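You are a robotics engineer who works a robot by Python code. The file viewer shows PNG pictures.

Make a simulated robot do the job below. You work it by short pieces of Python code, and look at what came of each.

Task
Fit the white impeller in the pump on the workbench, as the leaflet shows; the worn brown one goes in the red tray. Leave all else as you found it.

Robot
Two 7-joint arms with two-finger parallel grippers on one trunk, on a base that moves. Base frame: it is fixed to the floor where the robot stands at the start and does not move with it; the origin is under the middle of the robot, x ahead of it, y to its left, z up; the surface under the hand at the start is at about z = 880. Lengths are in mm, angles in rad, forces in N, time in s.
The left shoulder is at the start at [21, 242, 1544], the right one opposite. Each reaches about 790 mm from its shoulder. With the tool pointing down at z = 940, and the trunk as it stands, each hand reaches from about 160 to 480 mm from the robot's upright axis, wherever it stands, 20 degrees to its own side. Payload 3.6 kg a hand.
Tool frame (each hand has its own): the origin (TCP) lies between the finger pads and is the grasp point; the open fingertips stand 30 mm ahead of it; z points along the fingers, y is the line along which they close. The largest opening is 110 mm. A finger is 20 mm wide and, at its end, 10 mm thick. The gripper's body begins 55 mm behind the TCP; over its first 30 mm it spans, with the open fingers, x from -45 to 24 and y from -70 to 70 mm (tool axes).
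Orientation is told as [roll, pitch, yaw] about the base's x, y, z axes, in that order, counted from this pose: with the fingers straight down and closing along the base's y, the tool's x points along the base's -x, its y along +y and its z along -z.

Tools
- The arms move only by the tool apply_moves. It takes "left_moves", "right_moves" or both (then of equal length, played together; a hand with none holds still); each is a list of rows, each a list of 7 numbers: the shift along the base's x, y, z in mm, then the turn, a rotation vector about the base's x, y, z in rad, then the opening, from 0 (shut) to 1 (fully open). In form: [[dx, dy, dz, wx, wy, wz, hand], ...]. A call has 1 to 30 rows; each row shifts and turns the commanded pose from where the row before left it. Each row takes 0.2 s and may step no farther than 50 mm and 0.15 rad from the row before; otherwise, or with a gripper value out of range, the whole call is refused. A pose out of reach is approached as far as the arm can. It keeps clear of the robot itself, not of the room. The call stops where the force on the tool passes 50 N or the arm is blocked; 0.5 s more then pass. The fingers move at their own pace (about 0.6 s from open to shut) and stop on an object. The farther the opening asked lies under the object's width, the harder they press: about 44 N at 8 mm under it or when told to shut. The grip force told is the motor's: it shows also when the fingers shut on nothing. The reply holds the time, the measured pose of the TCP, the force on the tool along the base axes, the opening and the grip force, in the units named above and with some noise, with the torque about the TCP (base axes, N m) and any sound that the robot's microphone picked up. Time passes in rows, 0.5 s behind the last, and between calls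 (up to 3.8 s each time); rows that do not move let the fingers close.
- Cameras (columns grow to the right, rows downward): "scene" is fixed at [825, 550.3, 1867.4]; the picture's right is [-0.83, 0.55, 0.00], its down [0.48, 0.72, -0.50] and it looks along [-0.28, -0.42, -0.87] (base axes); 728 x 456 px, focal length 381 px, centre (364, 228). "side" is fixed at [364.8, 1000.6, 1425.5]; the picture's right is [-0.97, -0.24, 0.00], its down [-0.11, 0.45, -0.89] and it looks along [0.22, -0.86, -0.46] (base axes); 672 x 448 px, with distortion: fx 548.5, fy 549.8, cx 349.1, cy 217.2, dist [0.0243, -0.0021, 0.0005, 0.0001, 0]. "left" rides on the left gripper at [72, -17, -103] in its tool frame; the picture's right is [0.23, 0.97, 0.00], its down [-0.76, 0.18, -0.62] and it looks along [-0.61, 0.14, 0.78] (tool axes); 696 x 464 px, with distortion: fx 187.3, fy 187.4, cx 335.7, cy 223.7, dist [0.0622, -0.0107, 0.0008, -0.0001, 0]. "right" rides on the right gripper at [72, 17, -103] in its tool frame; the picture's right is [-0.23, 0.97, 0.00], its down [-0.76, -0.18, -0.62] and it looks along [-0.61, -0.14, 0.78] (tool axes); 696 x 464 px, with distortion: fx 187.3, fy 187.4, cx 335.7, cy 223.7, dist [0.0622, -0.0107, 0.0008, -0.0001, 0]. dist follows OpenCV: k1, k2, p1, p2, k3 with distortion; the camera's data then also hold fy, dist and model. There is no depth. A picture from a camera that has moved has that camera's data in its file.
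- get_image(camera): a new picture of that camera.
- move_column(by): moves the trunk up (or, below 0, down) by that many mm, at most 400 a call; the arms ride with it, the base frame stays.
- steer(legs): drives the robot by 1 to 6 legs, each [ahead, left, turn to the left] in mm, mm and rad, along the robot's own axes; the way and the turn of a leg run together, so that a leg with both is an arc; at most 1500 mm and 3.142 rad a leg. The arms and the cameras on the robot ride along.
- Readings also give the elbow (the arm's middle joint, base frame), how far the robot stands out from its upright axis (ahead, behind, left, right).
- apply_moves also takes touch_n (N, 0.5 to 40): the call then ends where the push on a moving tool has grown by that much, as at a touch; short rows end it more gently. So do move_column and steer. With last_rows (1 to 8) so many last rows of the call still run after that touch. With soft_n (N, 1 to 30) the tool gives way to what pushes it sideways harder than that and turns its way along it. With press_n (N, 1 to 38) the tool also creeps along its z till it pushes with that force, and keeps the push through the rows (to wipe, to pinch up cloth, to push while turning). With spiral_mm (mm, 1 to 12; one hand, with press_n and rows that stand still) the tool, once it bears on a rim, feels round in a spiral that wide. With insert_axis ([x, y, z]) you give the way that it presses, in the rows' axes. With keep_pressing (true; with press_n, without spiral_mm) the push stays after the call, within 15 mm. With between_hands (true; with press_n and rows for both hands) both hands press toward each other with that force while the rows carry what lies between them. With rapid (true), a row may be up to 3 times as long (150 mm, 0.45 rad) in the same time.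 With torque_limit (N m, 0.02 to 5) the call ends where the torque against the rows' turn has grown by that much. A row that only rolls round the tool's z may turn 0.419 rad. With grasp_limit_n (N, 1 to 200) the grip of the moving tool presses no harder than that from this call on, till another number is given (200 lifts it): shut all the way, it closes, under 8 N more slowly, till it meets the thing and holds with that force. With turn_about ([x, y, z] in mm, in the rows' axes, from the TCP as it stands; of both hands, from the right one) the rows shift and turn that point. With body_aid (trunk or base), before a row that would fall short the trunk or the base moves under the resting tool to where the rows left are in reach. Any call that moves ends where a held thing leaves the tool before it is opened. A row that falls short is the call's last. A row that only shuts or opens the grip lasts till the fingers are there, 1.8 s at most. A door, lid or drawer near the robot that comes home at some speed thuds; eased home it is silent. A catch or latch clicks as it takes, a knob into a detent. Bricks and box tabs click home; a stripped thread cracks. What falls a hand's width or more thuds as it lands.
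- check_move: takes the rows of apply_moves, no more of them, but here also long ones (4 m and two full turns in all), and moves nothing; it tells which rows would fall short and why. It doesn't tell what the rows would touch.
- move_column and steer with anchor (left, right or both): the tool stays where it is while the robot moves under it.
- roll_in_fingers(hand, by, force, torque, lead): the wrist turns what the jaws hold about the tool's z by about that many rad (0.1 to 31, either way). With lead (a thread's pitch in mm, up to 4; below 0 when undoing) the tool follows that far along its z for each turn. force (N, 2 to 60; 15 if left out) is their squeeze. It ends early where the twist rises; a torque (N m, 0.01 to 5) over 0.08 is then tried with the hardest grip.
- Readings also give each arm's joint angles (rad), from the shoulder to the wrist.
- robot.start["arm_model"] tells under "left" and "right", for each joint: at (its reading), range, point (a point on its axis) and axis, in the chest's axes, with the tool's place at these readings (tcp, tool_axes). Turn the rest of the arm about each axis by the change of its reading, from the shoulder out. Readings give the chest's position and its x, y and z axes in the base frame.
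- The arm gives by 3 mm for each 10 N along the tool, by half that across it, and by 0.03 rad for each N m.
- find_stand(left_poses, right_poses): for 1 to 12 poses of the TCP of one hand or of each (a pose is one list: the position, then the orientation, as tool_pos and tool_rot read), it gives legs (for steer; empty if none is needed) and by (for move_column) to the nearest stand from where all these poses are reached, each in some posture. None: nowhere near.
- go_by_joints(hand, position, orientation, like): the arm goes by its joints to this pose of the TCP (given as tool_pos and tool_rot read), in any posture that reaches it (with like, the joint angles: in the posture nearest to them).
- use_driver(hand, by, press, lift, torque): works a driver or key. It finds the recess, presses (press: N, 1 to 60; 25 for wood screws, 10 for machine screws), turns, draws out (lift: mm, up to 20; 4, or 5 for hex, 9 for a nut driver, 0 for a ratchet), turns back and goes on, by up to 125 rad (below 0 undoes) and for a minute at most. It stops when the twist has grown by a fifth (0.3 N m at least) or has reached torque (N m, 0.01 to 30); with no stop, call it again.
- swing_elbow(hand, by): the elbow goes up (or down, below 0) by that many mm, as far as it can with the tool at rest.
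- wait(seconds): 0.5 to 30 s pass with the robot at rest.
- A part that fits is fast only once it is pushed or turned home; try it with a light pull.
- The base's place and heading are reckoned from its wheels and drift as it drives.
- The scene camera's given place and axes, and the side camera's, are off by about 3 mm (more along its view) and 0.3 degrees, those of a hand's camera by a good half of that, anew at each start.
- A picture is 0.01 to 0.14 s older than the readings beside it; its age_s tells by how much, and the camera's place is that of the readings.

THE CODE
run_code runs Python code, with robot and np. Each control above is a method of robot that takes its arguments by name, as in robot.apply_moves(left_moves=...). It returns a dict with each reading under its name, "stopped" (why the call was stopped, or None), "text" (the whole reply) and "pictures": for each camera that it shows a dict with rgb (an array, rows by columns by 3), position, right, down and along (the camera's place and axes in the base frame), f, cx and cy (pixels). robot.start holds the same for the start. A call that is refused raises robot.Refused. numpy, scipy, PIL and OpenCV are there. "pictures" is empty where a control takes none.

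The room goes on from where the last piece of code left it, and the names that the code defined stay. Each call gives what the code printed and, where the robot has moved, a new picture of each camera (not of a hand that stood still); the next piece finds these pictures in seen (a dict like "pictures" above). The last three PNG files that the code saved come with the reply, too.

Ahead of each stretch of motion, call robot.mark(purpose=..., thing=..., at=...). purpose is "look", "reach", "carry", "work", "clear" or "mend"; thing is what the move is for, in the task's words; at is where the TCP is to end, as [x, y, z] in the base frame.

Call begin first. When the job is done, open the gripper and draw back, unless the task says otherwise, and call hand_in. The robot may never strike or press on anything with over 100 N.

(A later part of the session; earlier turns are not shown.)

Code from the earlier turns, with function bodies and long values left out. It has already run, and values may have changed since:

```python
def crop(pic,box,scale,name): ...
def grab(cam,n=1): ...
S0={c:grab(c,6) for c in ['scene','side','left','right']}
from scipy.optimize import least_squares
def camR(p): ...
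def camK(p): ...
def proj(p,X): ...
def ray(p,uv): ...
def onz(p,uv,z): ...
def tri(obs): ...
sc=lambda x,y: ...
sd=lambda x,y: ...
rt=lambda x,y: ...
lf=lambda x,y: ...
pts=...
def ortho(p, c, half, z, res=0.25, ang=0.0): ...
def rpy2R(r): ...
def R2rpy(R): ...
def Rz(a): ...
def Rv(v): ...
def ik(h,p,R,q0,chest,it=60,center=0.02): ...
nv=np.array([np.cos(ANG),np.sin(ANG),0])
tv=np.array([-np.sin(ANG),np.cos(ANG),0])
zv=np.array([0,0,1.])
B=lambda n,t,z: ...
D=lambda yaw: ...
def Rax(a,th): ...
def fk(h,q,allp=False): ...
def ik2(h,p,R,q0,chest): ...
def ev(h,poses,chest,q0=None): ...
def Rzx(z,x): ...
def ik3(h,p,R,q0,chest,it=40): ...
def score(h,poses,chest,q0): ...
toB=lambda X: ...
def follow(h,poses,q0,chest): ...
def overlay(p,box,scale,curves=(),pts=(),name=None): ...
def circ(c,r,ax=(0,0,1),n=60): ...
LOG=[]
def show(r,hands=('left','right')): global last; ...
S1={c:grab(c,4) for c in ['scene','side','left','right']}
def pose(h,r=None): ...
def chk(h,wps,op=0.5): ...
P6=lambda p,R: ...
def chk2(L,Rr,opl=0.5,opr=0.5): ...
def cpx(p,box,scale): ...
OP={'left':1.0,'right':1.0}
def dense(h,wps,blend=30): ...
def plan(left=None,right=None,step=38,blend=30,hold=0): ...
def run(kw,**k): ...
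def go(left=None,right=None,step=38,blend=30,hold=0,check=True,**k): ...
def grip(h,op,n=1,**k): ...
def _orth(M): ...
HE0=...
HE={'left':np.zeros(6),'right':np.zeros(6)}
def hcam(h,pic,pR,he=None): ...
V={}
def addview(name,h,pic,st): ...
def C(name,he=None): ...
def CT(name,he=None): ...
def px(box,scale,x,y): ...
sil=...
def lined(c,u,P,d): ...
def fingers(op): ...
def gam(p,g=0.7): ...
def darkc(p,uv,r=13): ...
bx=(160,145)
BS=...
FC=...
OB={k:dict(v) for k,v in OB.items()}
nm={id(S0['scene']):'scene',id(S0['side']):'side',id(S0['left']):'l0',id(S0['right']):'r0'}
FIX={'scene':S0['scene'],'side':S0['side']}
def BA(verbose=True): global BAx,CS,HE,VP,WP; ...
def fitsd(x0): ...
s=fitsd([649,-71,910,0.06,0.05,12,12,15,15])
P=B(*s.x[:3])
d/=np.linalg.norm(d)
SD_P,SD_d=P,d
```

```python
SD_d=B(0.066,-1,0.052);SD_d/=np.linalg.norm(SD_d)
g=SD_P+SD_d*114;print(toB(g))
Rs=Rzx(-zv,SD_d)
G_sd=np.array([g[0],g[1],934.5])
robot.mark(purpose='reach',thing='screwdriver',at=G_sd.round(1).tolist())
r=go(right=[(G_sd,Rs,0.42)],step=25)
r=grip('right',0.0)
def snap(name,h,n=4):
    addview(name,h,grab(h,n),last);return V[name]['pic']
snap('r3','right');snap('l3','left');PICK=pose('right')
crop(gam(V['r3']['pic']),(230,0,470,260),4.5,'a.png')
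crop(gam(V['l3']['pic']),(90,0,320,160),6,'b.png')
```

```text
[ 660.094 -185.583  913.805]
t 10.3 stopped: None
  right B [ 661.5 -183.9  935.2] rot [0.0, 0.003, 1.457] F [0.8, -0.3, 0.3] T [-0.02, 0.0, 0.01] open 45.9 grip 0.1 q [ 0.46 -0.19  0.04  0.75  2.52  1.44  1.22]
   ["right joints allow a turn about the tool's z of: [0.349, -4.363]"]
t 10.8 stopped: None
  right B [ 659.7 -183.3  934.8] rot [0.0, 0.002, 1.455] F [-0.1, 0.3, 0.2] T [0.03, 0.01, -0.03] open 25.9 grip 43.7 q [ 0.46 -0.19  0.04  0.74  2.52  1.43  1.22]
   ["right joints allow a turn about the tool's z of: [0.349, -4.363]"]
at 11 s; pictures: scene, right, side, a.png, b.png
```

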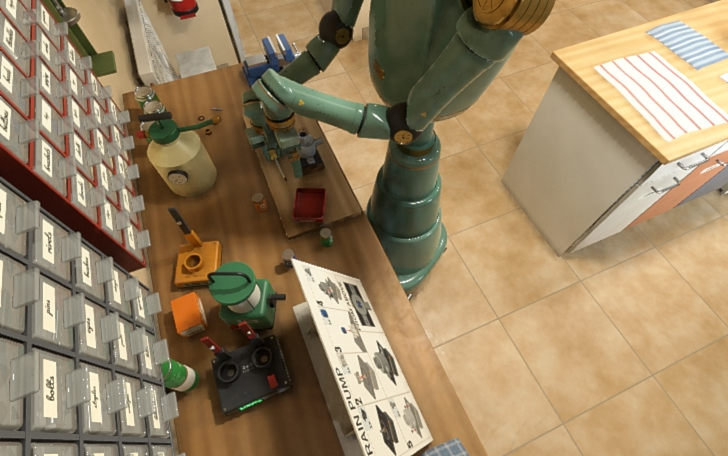

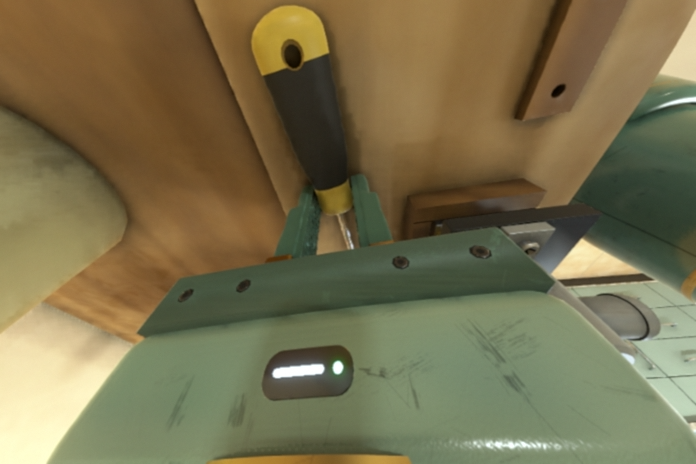

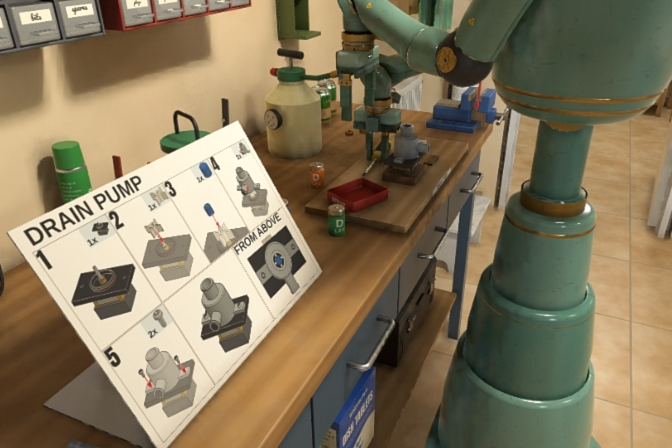

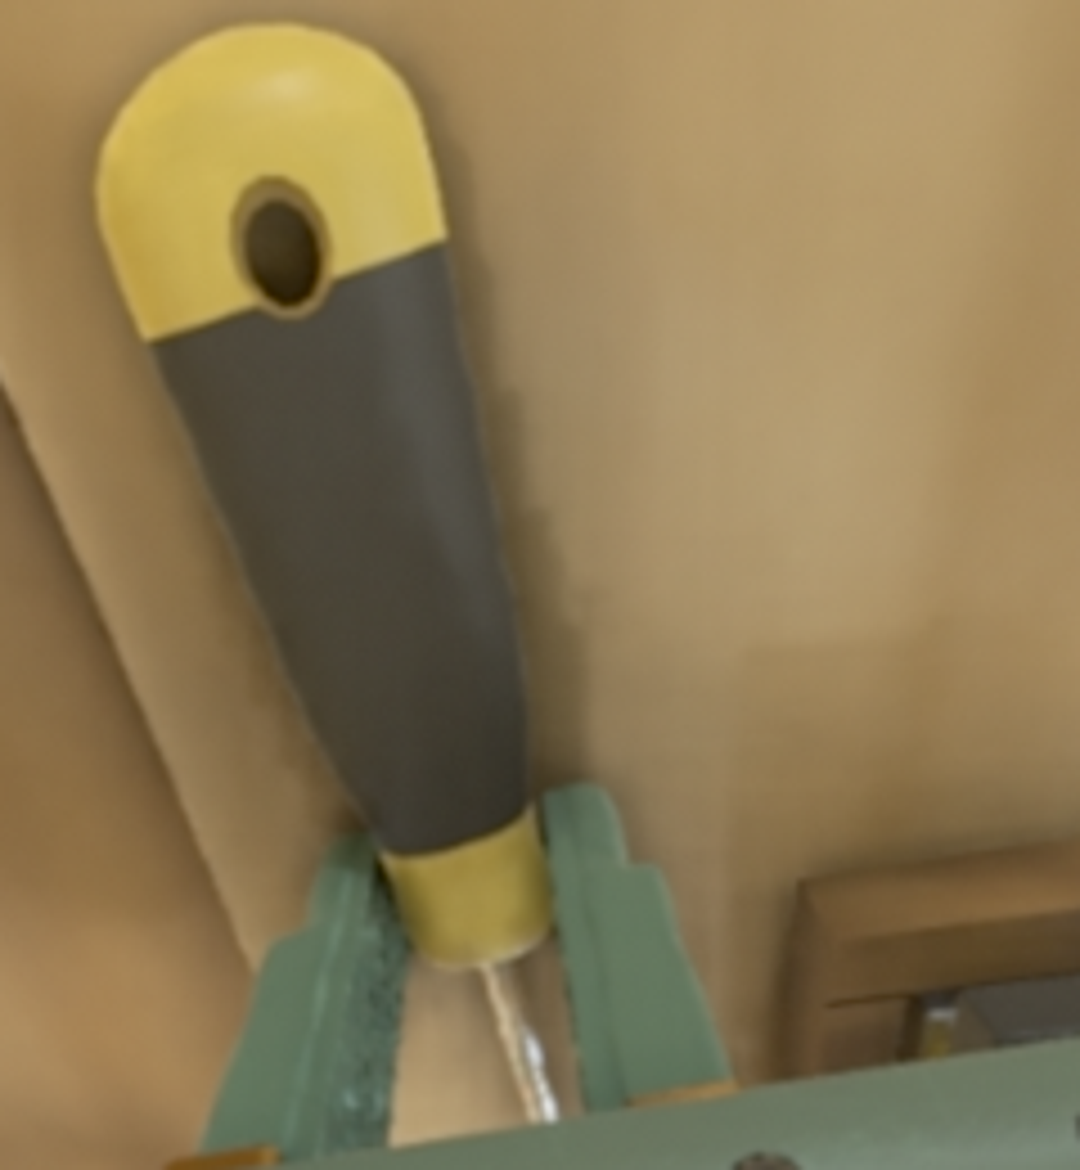

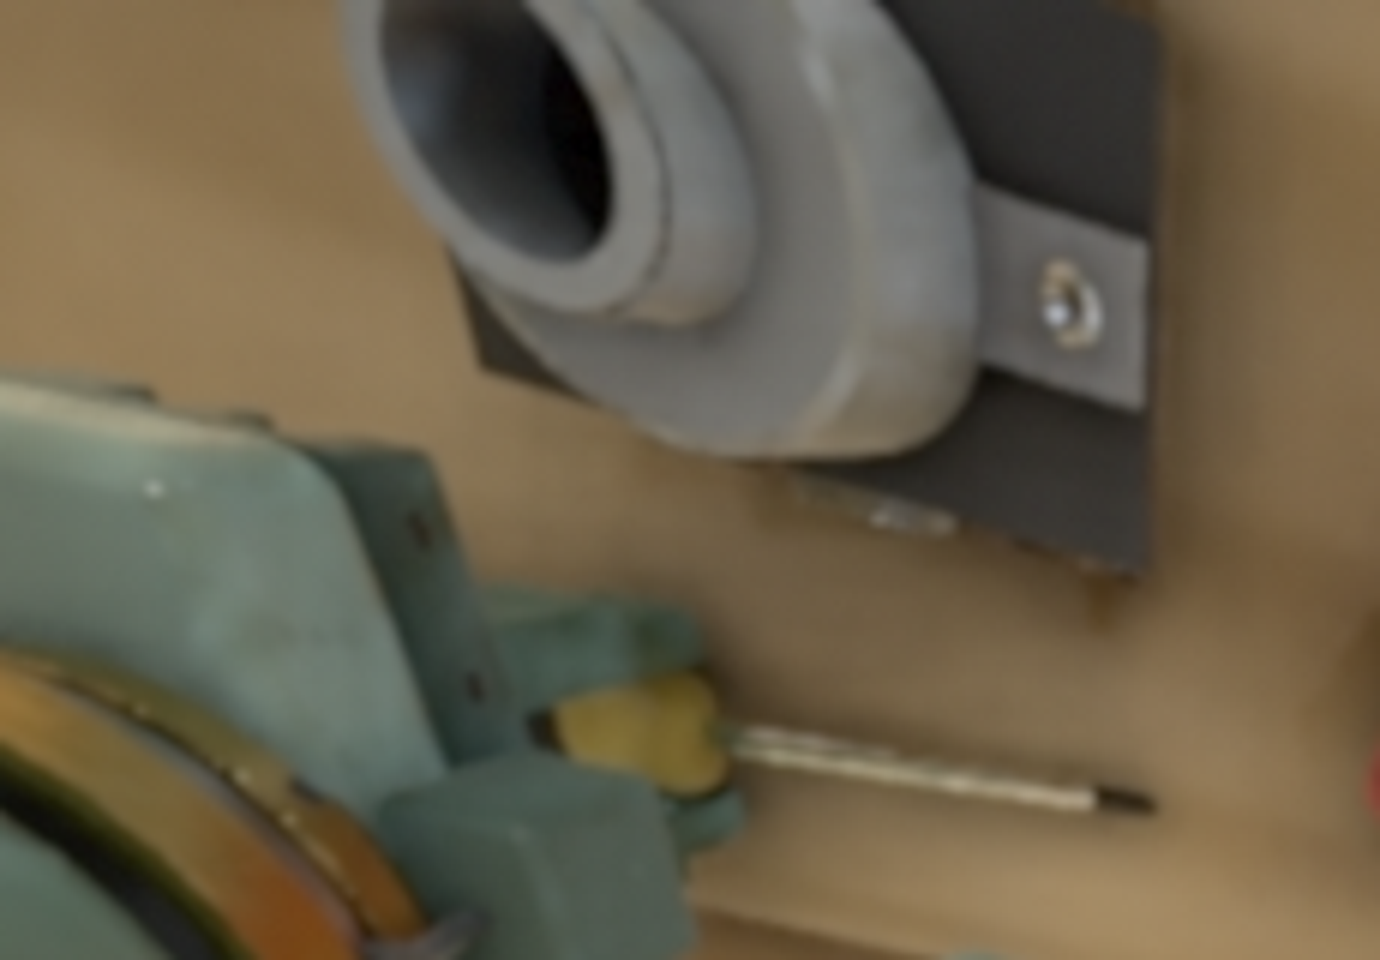

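```python
def campose(h,pic):
    R=camR(pic).T@HE0[h][1];return np.asarray(pic['position'])-R@HE0[h][0],R
for n,v in V.items():
    v['tpose']=v.get('tpose',v['pose']);v['cpose']=campose(v['h'],v['pic'])
    st=v['st'];h=v['h'];pp,RR=fk(h,st[h+'_joint angles']);cR=np.array(st['chest axes']).T
    print(n,'tool',toB(v['tpose'][0]),'cam',toB(v['cpose'][0]),'fk',toB(cR@pp+st['chest position']),R2rpy(v['tpose'][1])*1000,R2rpy(v['cpose'][1])*1000)
crop(gam(V['r3']['pic']),(395,0,695,290),4.5,'a.png')
```

```text
l0 tool [ 394.669  116.411 1115.2  ] cam [ 396.882  115.717 1117.674] fk [ 395.581  115.68  1116.782] [-1.  0. -1.] [ 0.423  0.46  -0.221]
r0 tool [ 459.429 -337.071 1155.2  ] cam [ 460.709 -336.028 1155.93 ] fk [ 459.386 -337.255 1155.722] [1. 0. 0.] [ 0.152 -0.457 -0.193]
l1 tool [ 628.668    5.988 1116.1  ] cam [ 629.364    6.685 1116.507] fk [ 628.994    5.652 1115.794] [  -1.   -1. -173.] [  -0.974    1.066 -173.791]
r1 tool [ 615.683 -450.734 1129.2  ] cam [ 614.16  -449.467 1130.539] fk [ 614.582 -451.782 1129.769] [   0.    0. -174.] [   1.083    0.59  -174.631]
l2 tool [ 628.668    5.988 1115.6  ] cam [ 629.33     6.69  1115.988] fk [ 629.011    5.598 1115.404] [  -1.   -1. -173.] [  -0.122    1.526 -173.565]
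r2 tool [ 653.739 -188.131  998.7  ] cam [ 652.811 -188.644  998.573] fk [ 653.617 -189.227  998.797] [  -2.   -2. 1456.] [   1.823   -1.438 1456.069]
r3 tool [ 659.683 -183.309  934.8  ] cam [ 658.913 -183.073  936.441] fk [ 659.328 -184.946  934.72 ] [  -0.    2. 1455.] [   2.881    0.149 1454.436]
l3 tool [ 628.731    6.202 1115.6  ] cam [ 629.394    6.9   1115.988] fk [ 628.786    4.771 1115.718] [  -1.   -1. -173.] [  -0.081    1.536 -173.687]
at 11 s; pictures: a.png
```

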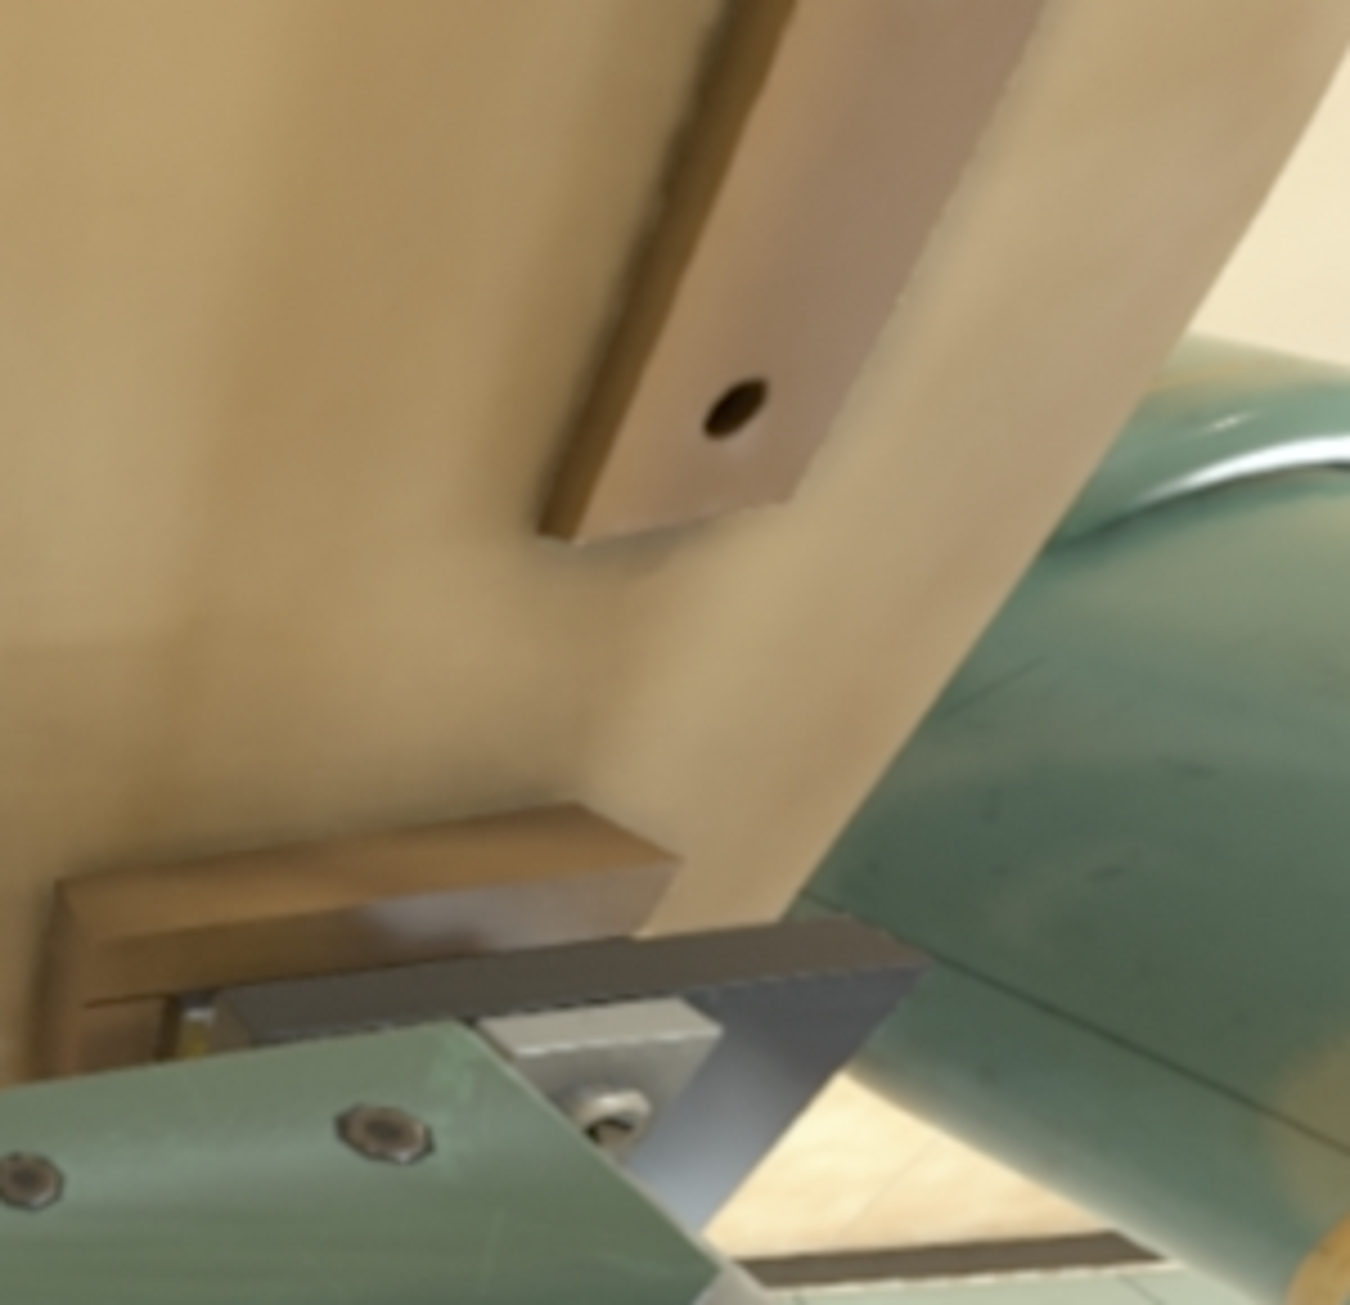

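```python
def fkpose(h,st):
    pp,RR=fk(h,st[h+'_joint angles']);cR=_orth(np.array(st['chest axes']).T);return cR@pp+st['chest position'],cR@RR
def tpose(h,st): return np.array(st[h+'_tool_pos'],float),rpy2R(st[h+'_tool_rot'])
def avgp(ps,w=None):
    w=np.ones(len(ps)) if w is None else np.array(w,float);w=w/w.sum()
    return sum(a*p[0] for a,p in zip(w,ps)),_orth(sum(a*p[1] for a,p in zip(w,ps)))
def meas(h,st=None): st=st or last;return avgp([tpose(h,st),fkpose(h,st)])
for n,v in V.items(): v['pose']=avgp([v['tpose'],v['cpose'],fkpose(v['h'],v['st'])])
EST={'left':V['l3']['pose'],'right':avgp([V['r3']['pose'],meas('right',LOG[-2])])};PICK=EST['right']
def pose(h,r=None): return EST[h] if r is None else meas(h,r)
def run(kw,**k):
    r=robot.apply_moves(**kw,**k)
    hs=[h for h in OP if h+'_moves' in kw]
    for h in hs:
        rows=kw[h+'_moves'];OP[h]=rows[-1][6];p,R=EST[h];L=0
        for w in rows:p=p+np.array(w[:3]);R=Rv(w[3:6])@R;L+=np.linalg.norm(w[:3])+100*np.linalg.norm(w[3:6])
        m=meas(h,r);K=min(0.75,0.2+L/400)
        if r['stopped'] or any(a in k for a in('press_n','soft_n','turn_about')) or np.linalg.norm(m[0]-p)>4:K=1
        EST[h]=avgp([(p,R),m],[1-K,K])
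    show(r,hs);return r
def after(r,hs):
    for h in hs:EST[h]=meas(h,r)
    show(r,hs);return r
def show(r,hands=('left','right')):
    global last
    last=r;LOG.append({k:v for k,v in r.items() if k!='pictures'})
    print('t',r['time'],'stopped:',r['stopped'],'chest z',r['chest position'][2])
    for h in hands:
        print(' ',h,'est',toB(EST[h][0]).round(1),'read',toB(np.array(r[h+'_tool_pos'])).round(1),'fk',toB(fkpose(h,r)[0]).round(1),'rot',r[h+'_tool_rot'],'\n     F',r[h+'_ft_force'],'T',r[h+'_torque'],'open',r[h+'_opening'],'grip',r[h+'_grip_force'],'q',np.round(r[h+'_joint angles'],2))
    extra=[l for l in r['text'].split('\n') if not l.startswith(('time','left_','right_','trunk travel','robot x','stands out','chest '))]
    if extra:print('  ',extra)
def addview(name,h,pic,st):
    V[name]=dict(h=h,pic=pic,pose=avgp([EST[h],campose(h,pic)],[3,1]),open=st[h+'_opening'],st={k:v for k,v in st.items() if k!='pictures'})
d_tool=PICK[1].T@SD_d;tip_tool=PICK[1].T@(SD_P-PICK[0]);print(d_tool,tip_tool)
def align(a,b):
    a=a/np.linalg.norm(a);b=b/np.linalg.norm(b);c=np.cross(a,b);s=np.linalg.norm(c)
    return np.eye(3) if s<1e-9 else Rv(c/s*np.arctan2(s,a@b))
aH=0.35
RRh=Rzx(np.cos(aH)*nv+np.sin(aH)*tv,zv);RRh=align(RRh@np.array([d_tool[0],0,d_tool[2]]),zv)@RRh
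Ph=B(635,-70,1110);axH=Ph+RRh@np.array([0,0,21.])
RLh=D(aH-np.pi/2)
kw=plan(right=[(PICK[0]+B(-4,0,135),PICK[1]),(Ph,RRh)],left=[(B(632,55,1235),D(-0.6),0.7),(axH+B(0,25,150),RLh,0.5)],blend=60)
p,R=EST['right'];pl,Rl=EST['left']
for w,wl in zip(kw['right_moves'],kw['left_moves']):
    p=p+np.array(w[:3]);R=Rv(w[3:6])@R;pl=pl+np.array(wl[:3]);print(toB(p+R@tip_tool).round(),toB(p+R@np.array([95,0,17])).round(),toB(p+R@np.array([85,17,-115])).round(),toB(pl).round())
print(robot.check_move(**kw)['text'])
```

```text
[ 0.999 -0.004 -0.05 ] [-112.437    0.384   27.324]
[652. -72. 921.] [ 665. -279.  931.] [ 648. -270. 1063.] [ 629.    8. 1120.]
[651. -72. 948.] [ 665. -279.  959.] [ 647. -270. 1091.] [ 629.   11. 1128.]
[650. -72. 984.] [ 664. -279.  995.] [ 646. -270. 1127.] [ 630.   15. 1139.]
[ 648.  -71. 1014.] [ 664. -278. 1027.] [ 645. -268. 1158.] [ 630.   20. 1150.]
[ 644.  -69. 1031.] [ 667. -275. 1050.] [ 642. -263. 1180.] [ 630.   24. 1160.]
[ 638.  -67. 1036.] [ 672. -270. 1064.] [ 639. -254. 1193.] [ 630.   29. 1171.]
[ 632.  -64. 1032.] [ 679. -262. 1073.] [ 635. -243. 1198.] [ 631.   33. 1182.]
[ 626.  -62. 1027.] [ 685. -254. 1082.] [ 629. -233. 1202.] [ 631.   38. 1193.]
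[ 622.  -61. 1022.] [ 690. -245. 1092.] [ 624. -222. 1205.] [ 631.   42. 1204.]
[ 618.  -60. 1017.] [ 694. -234. 1101.] [ 618. -212. 1208.] [ 632.   44. 1213.]
[ 615.  -60. 1012.] [ 698. -223. 1111.] [ 612. -202. 1211.] [ 633.   44. 1221.]
[ 614.  -60. 1008.] [ 700. -212. 1121.] [ 605. -192. 1213.] [ 634.   43. 1228.]
[ 613.  -61. 1004.] [ 701. -199. 1131.] [ 598. -183. 1214.] [ 635.   40. 1234.]
[ 614.  -62. 1000.] [ 702. -186. 1141.] [ 591. -175. 1215.] [ 637.   35. 1238.]
[615. -63. 996.] [ 701. -173. 1150.] [ 584. -167. 1215.] [ 638.   29. 1242.]
[617. -64. 994.] [ 699. -159. 1159.] [ 577. -160. 1214.] [ 640.   21. 1244.]
[620. -65. 992.] [ 696. -145. 1168.] [ 571. -153. 1214.] [ 642.   12. 1246.]
[625. -66. 990.] [ 691. -131. 1176.] [ 564. -147. 1212.] [ 644.    4. 1248.]
[629. -66. 990.] [ 686. -117. 1183.] [ 558. -141. 1211.] [ 646.   -4. 1250.]
[635. -66. 990.] [ 680. -104. 1189.] [ 552. -136. 1209.] [ 648.  -12. 1252.]
[641. -66. 991.] [ 673.  -90. 1195.] [ 547. -131. 1206.] [ 650.  -20. 1254.]
[648. -65. 993.] [ 665.  -77. 1200.] [ 542. -128. 1204.] [ 652.  -29. 1257.]
[653. -64. 995.] [ 659.  -67. 1203.] [ 538. -125. 1202.] [ 654.  -35. 1258.]
[655. -63. 996.] [ 655.  -63. 1204.] [ 537. -124. 1201.] [ 655.  -38. 1259.]
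every row is in reach
at 11 s; pictures: scene, side
```

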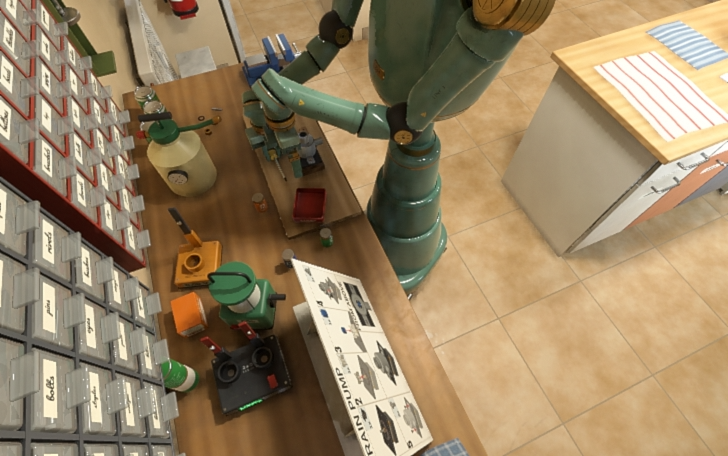

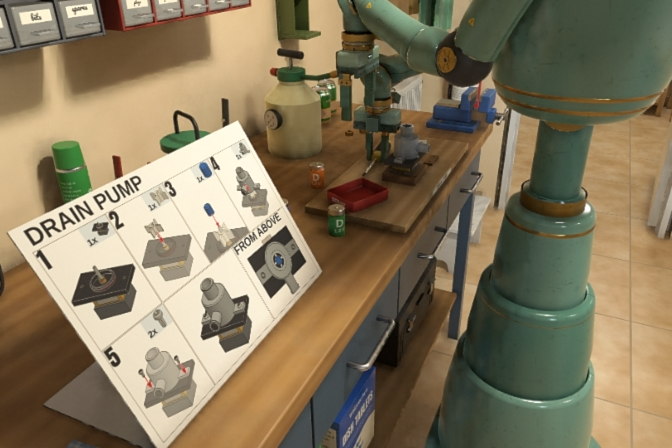

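```python
robot.mark(purpose='carry',thing='screwdriver',at=Ph.round(1).tolist())
r=go(right=[(PICK[0]+B(-4,0,135),PICK[1]),(Ph,RRh)],left=[(B(635,40,1235),D(-0.6),0.7),(axH+B(0,0,150),RLh,0.5)],blend=60)
snap('r4','right');snap('l4','left');SS4=grab('side',3)
pR,RR=V['r4']['pose'];ax=np.array([pR+RR@(tip_tool+d_tool*s) for s in np.linspace(0,206,20)])
overlay(gam(C('r4')),(190,0,470,260),4.5,[ax],name='a.png')
overlay(gam(C('l4')),(230,60,470,270),5.5,[ax],name='b.png')
side=lambda p:{**CS['side'],'rgb':p['rgb'],'rgbf':p['rgbf']}
overlay(side(SS4),(300,0,440,160),7,[ax],name='c.png');
```

```text
t 16.1 stopped: None chest z 1516.7
  left est [ 655.2  -63.2 1258.7] read [ 655.4  -62.5 1259. ] fk [ 655.3  -64.2 1258.1] rot [-0.001, 0.006, -1.401] 
     F [0.4, 0.0, 0.5] T [-0.01, -0.02, -0.03] open 56.5 grip 0.1 q [ 1.04  0.   -1.05  1.4   1.87 -2.47  0.87]
  right est [ 636.6  -71.4 1108.3] read [ 637.5  -70.8 1107.2] fk [ 636.8  -73.  1108.4] rot [0.123, 1.519, -2.844] 
     F [-0.3, -0.2, -0.2] T [0.0, 0.02, -0.02] open 25.9 grip 43.9 q [ 0.09  0.3  -0.96  1.52  1.37  0.69  1.74]
   ["left joints allow a turn about the tool's z of: [4.014, -2.269]", "right joints allow a turn about the tool's z of: [1.222, -3.84]"]
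at 16 s; pictures: scene, right, left, side, a.png, b.png, c.png
```

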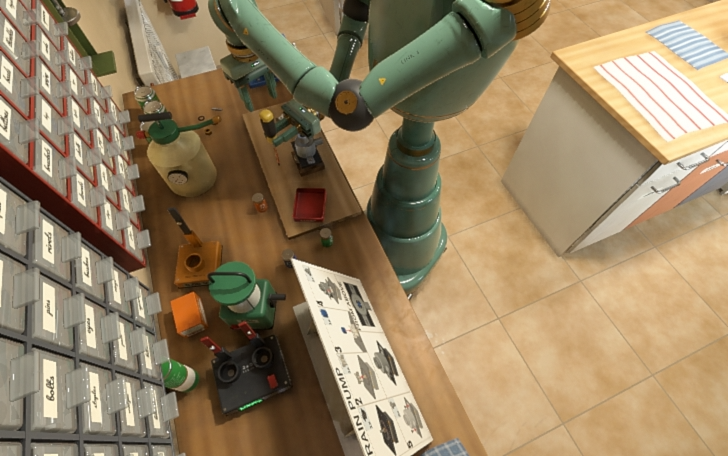

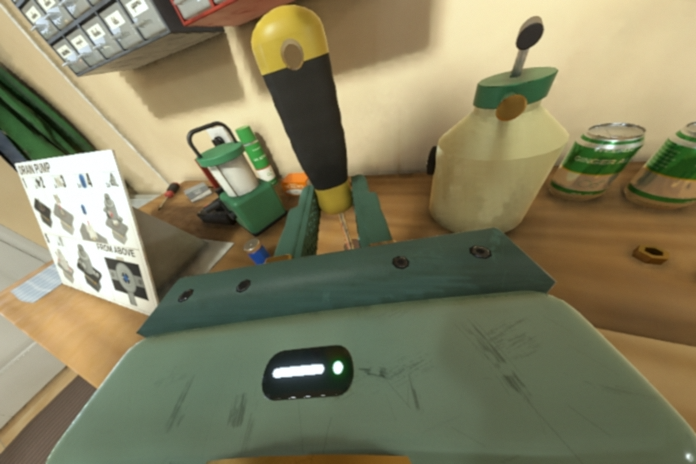

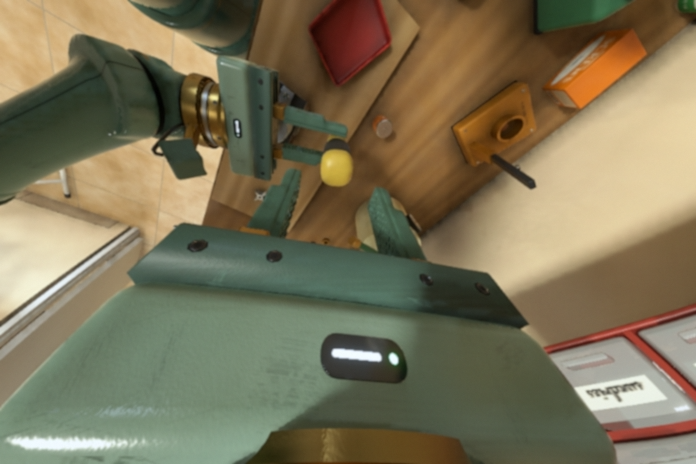

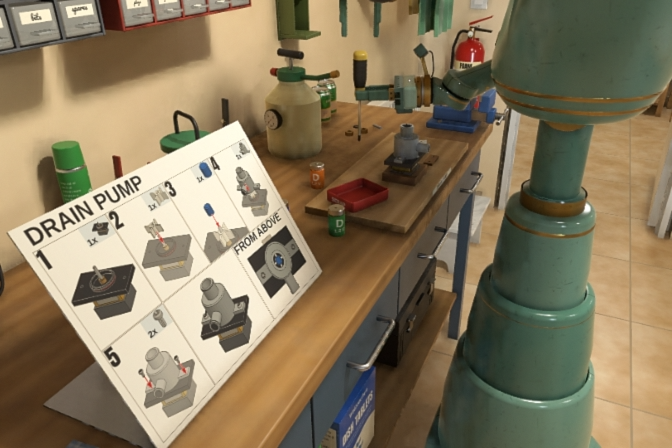

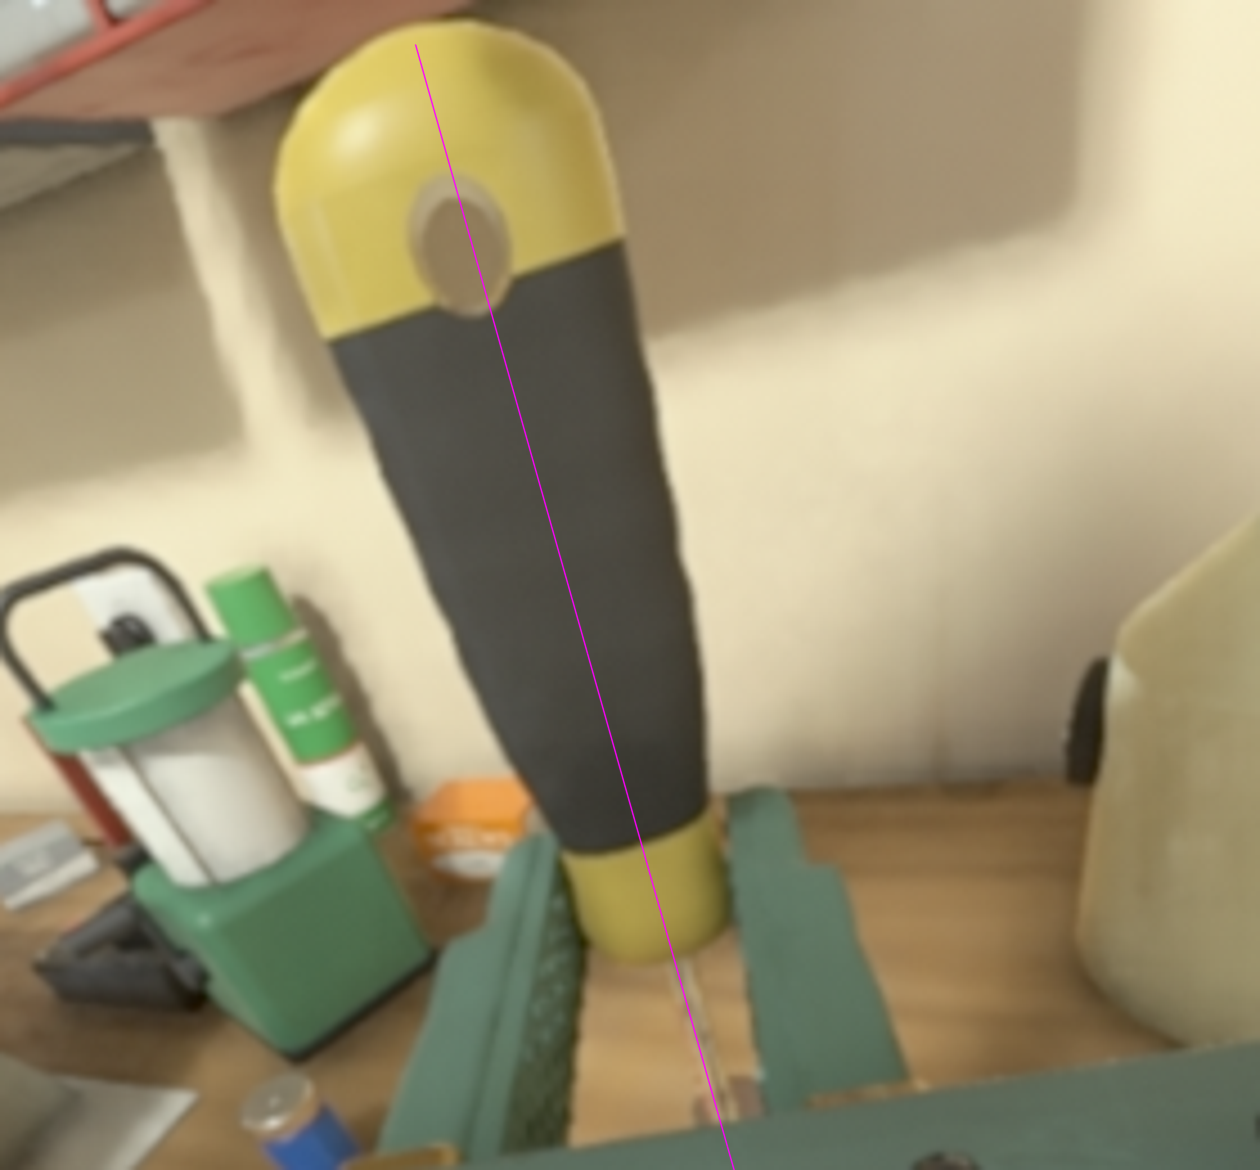

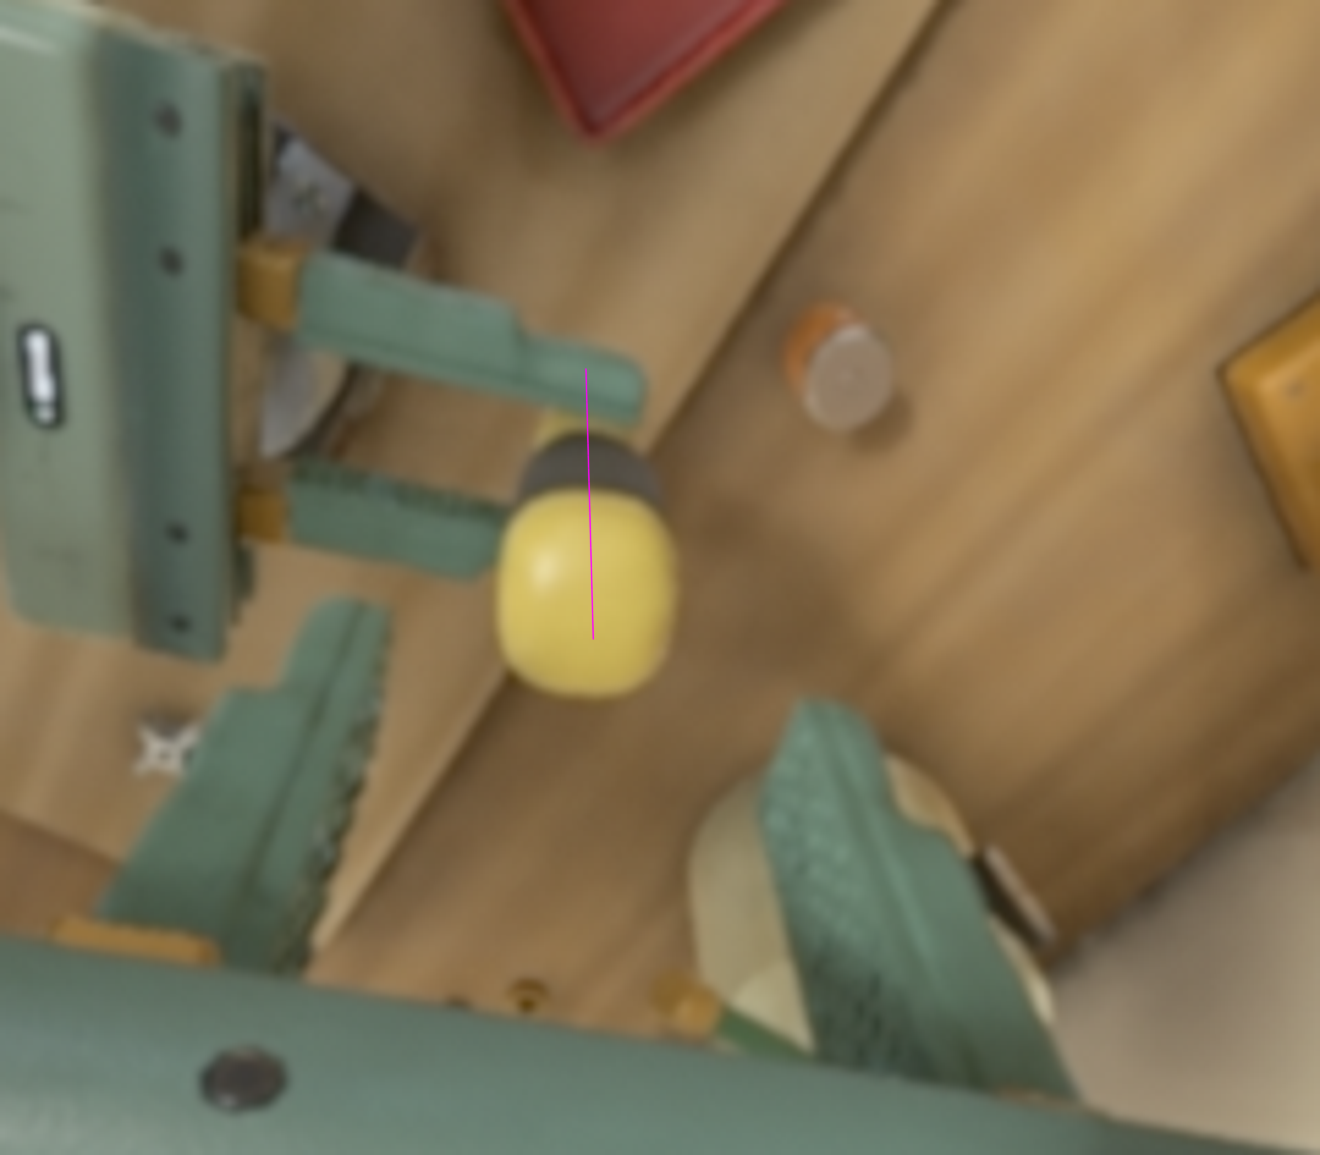

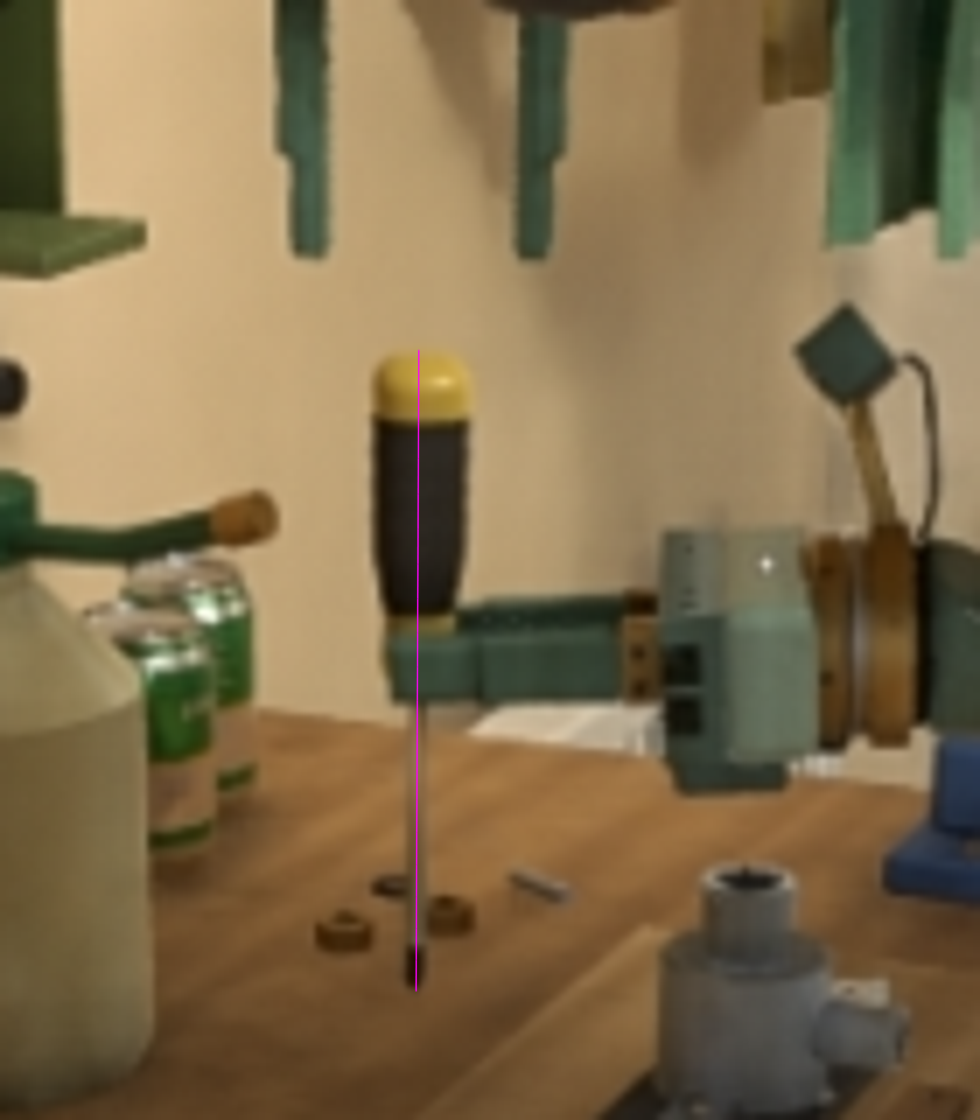

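```python
c=CT('r4');b4=(190,0)
Ls=[(276,200),(328,338),(385,480),(440,605),(490,725),(562,853)];Rs_=[(605,140),(624,240),(655,390),(683,560),(703,690),(710,805)]
a_=np.array([lined(c,px(b4,4.5,*u),tip_tool,d_tool) for u in Ls]);b_=np.array([lined(c,px(b4,4.5,*u),tip_tool,d_tool) for u in Rs_])
print(a_.T,'\n',b_.T)
print([lined(c,px(b4,4.5,*u),tip_tool,d_tool) for u in [(680,965),(727,1115)]],[lined(CT('r3'),px((230,0),4.5,*u),tip_tool,d_tool) for u in [(497,968),(547,1118)]])
print('sign',lined(c,proj(c,tip_tool+d_tool*150+[0,1,0])[0],tip_tool,d_tool))
g_=BAx.x[12:19];pR,RR=V['r4']['pose'];b=(230,60)
for y,u in zip((-g_[6],-g_[5],g_[5],g_[6]),[(167,120),(171,262),(177,533),(179,623)]):
    X=pR+RR@np.array([g_[3],y,g_[4]]);Y=onz(C('l4'),px(b,5.5,*u),X[2]);print(RR.T@(Y-X))
print([lined(side(SS4),px((300,0),7,*u),pR+RR@tip_tool,RR@d_tool) for u in [(373,400),(473,400),(373,520),(468,520),(415,965),(417,760)]])
print('axis dir',toB(RR@d_tool),'left z',toB(EST['left'][1][:,2]),toB(V['l4']['pose'][1][:,2]),toB(campose('left',V['l4']['pic'])[1][:,2]),toB(fkpose('left',last)[1][:,2]))
```

```text
[[199.388 189.279 176.667 162.96  146.988 124.502]
 [-16.985 -17.191 -17.068 -16.36  -15.882 -12.474]] 
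 [[196.539 189.511 177.1   159.717 143.026 125.226]
 [ 15.295  15.316  15.626  15.152  14.474  12.087]]
[(np.float64(95.5260624889149), np.float64(0.7955042978616345)), (np.float64(53.17557015124508), np.float64(1.8219888161066446))] [(np.float64(95.04959396657308), np.float64(0.12459218877155177)), (np.float64(52.25140484128727), np.float64(1.6521901345750993))]
sign (np.float64(149.9526846276864), np.float64(0.9909957605745165))
[-0.007  0.061 -0.137]
[-0.012 -0.05  -0.236]
[-0.025 -0.664 -0.549]
[-0.025 -0.793 -0.563]
[(np.float64(191.02153231698017), np.float64(-13.872248509302059)), (np.float64(190.99615595926062), np.float64(16.874146360669407)), (np.float64(154.49962121421248), np.float64(-13.91851985864108)), (np.float64(154.4869690926142), np.float64(15.725469584466293)), (np.float64(8.929453747542409), np.float64(-0.23978304134394737)), (np.float64(78.02588679861383), np.float64(0.1351189539370757))]
axis dir [-0.002  0.009  1.   ] left z [-0.002  0.003 -1.   ] [-0.002  0.004 -1.   ] [-0.002  0.006 -1.   ] [-0.002  0.004 -1.   ]
at 16 s; pictures: none, as the robot has not moved
```

```python
P110=tip_tool+d_tool*110+np.array([0,0,-0.5]);d_tool=d_tool+np.array([0,-0.012,-0.009]);d_tool/=np.linalg.norm(d_tool);tip_tool=P110-d_tool*110
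EST['right']=V['r4']['pose'];EST['left']=V['l4']['pose']
pR,RR=EST['right'];dW=RR@d_tool
GL=pR+RR@(tip_tool+d_tool*158+np.array([0,-0.3,-0.3]));RL=Rzx(-dW,-RR[:,1])
robot.mark(purpose='reach',thing='screwdriver',at=GL.round(1).tolist())
r=go(left=[(GL,RL,0.38)],step=28)
snap('r5','right');snap('l5','left');SS5=grab('side',3)
pl,Rl=V['l5']['pose']
def fingers(op,w=9.4):
    out=[]
    for s in (-1,1):
        y=s*(op/2+1.3)
        out.append(np.array([[w,y,-40],[w,y,0],[w,y,30],[-w,y,30],[-w,y,0],[-w,y,-40]],float))
        out.append(np.array([[w,y,30],[w,y+s*10,30],[w,y+s*10,10]],float))
    return out
yy=-(V['l5']['open']/2+1.3)
overlay(gam(C('r5')),(190,0,470,260),4.5,[pl+f@Rl.T for f in fingers(V['l5']['open'],10)]+[pl+np.array([[0,0,z] for z in range(-50,150,10)])@Rl.T],name='a.png')
overlay(gam(CT('l5')),(230,60,470,270),5.5,[np.array([[0,0,z] for z in range(-50,159,8)])],name='b.png')
overlay(side(SS5),(300,0,440,160),7,[pl+np.array([[0,0,z] for z in range(-50,159,8)])@Rl.T],name='c.png');
```

```text
t 17.7 stopped: None chest z 1516.7
  left est [ 655.7  -62.8 1152.7] read [ 656.5  -61.6 1151.7] fk [ 655.6  -64.2 1153.1] rot [0.01, -0.028, -1.401] 
     F [-0.2, 0.1, -0.5] T [0.0, -0.02, 0.01] open 42.3 grip 0.0 q [ 0.83 -0.02 -1.03  1.28  1.41 -2.12  0.5 ]
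   ["left joints allow a turn about the tool's z of: [3.491, -2.618]"]
at 18 s; pictures: scene, left, side, a.png, b.png, c.png
```

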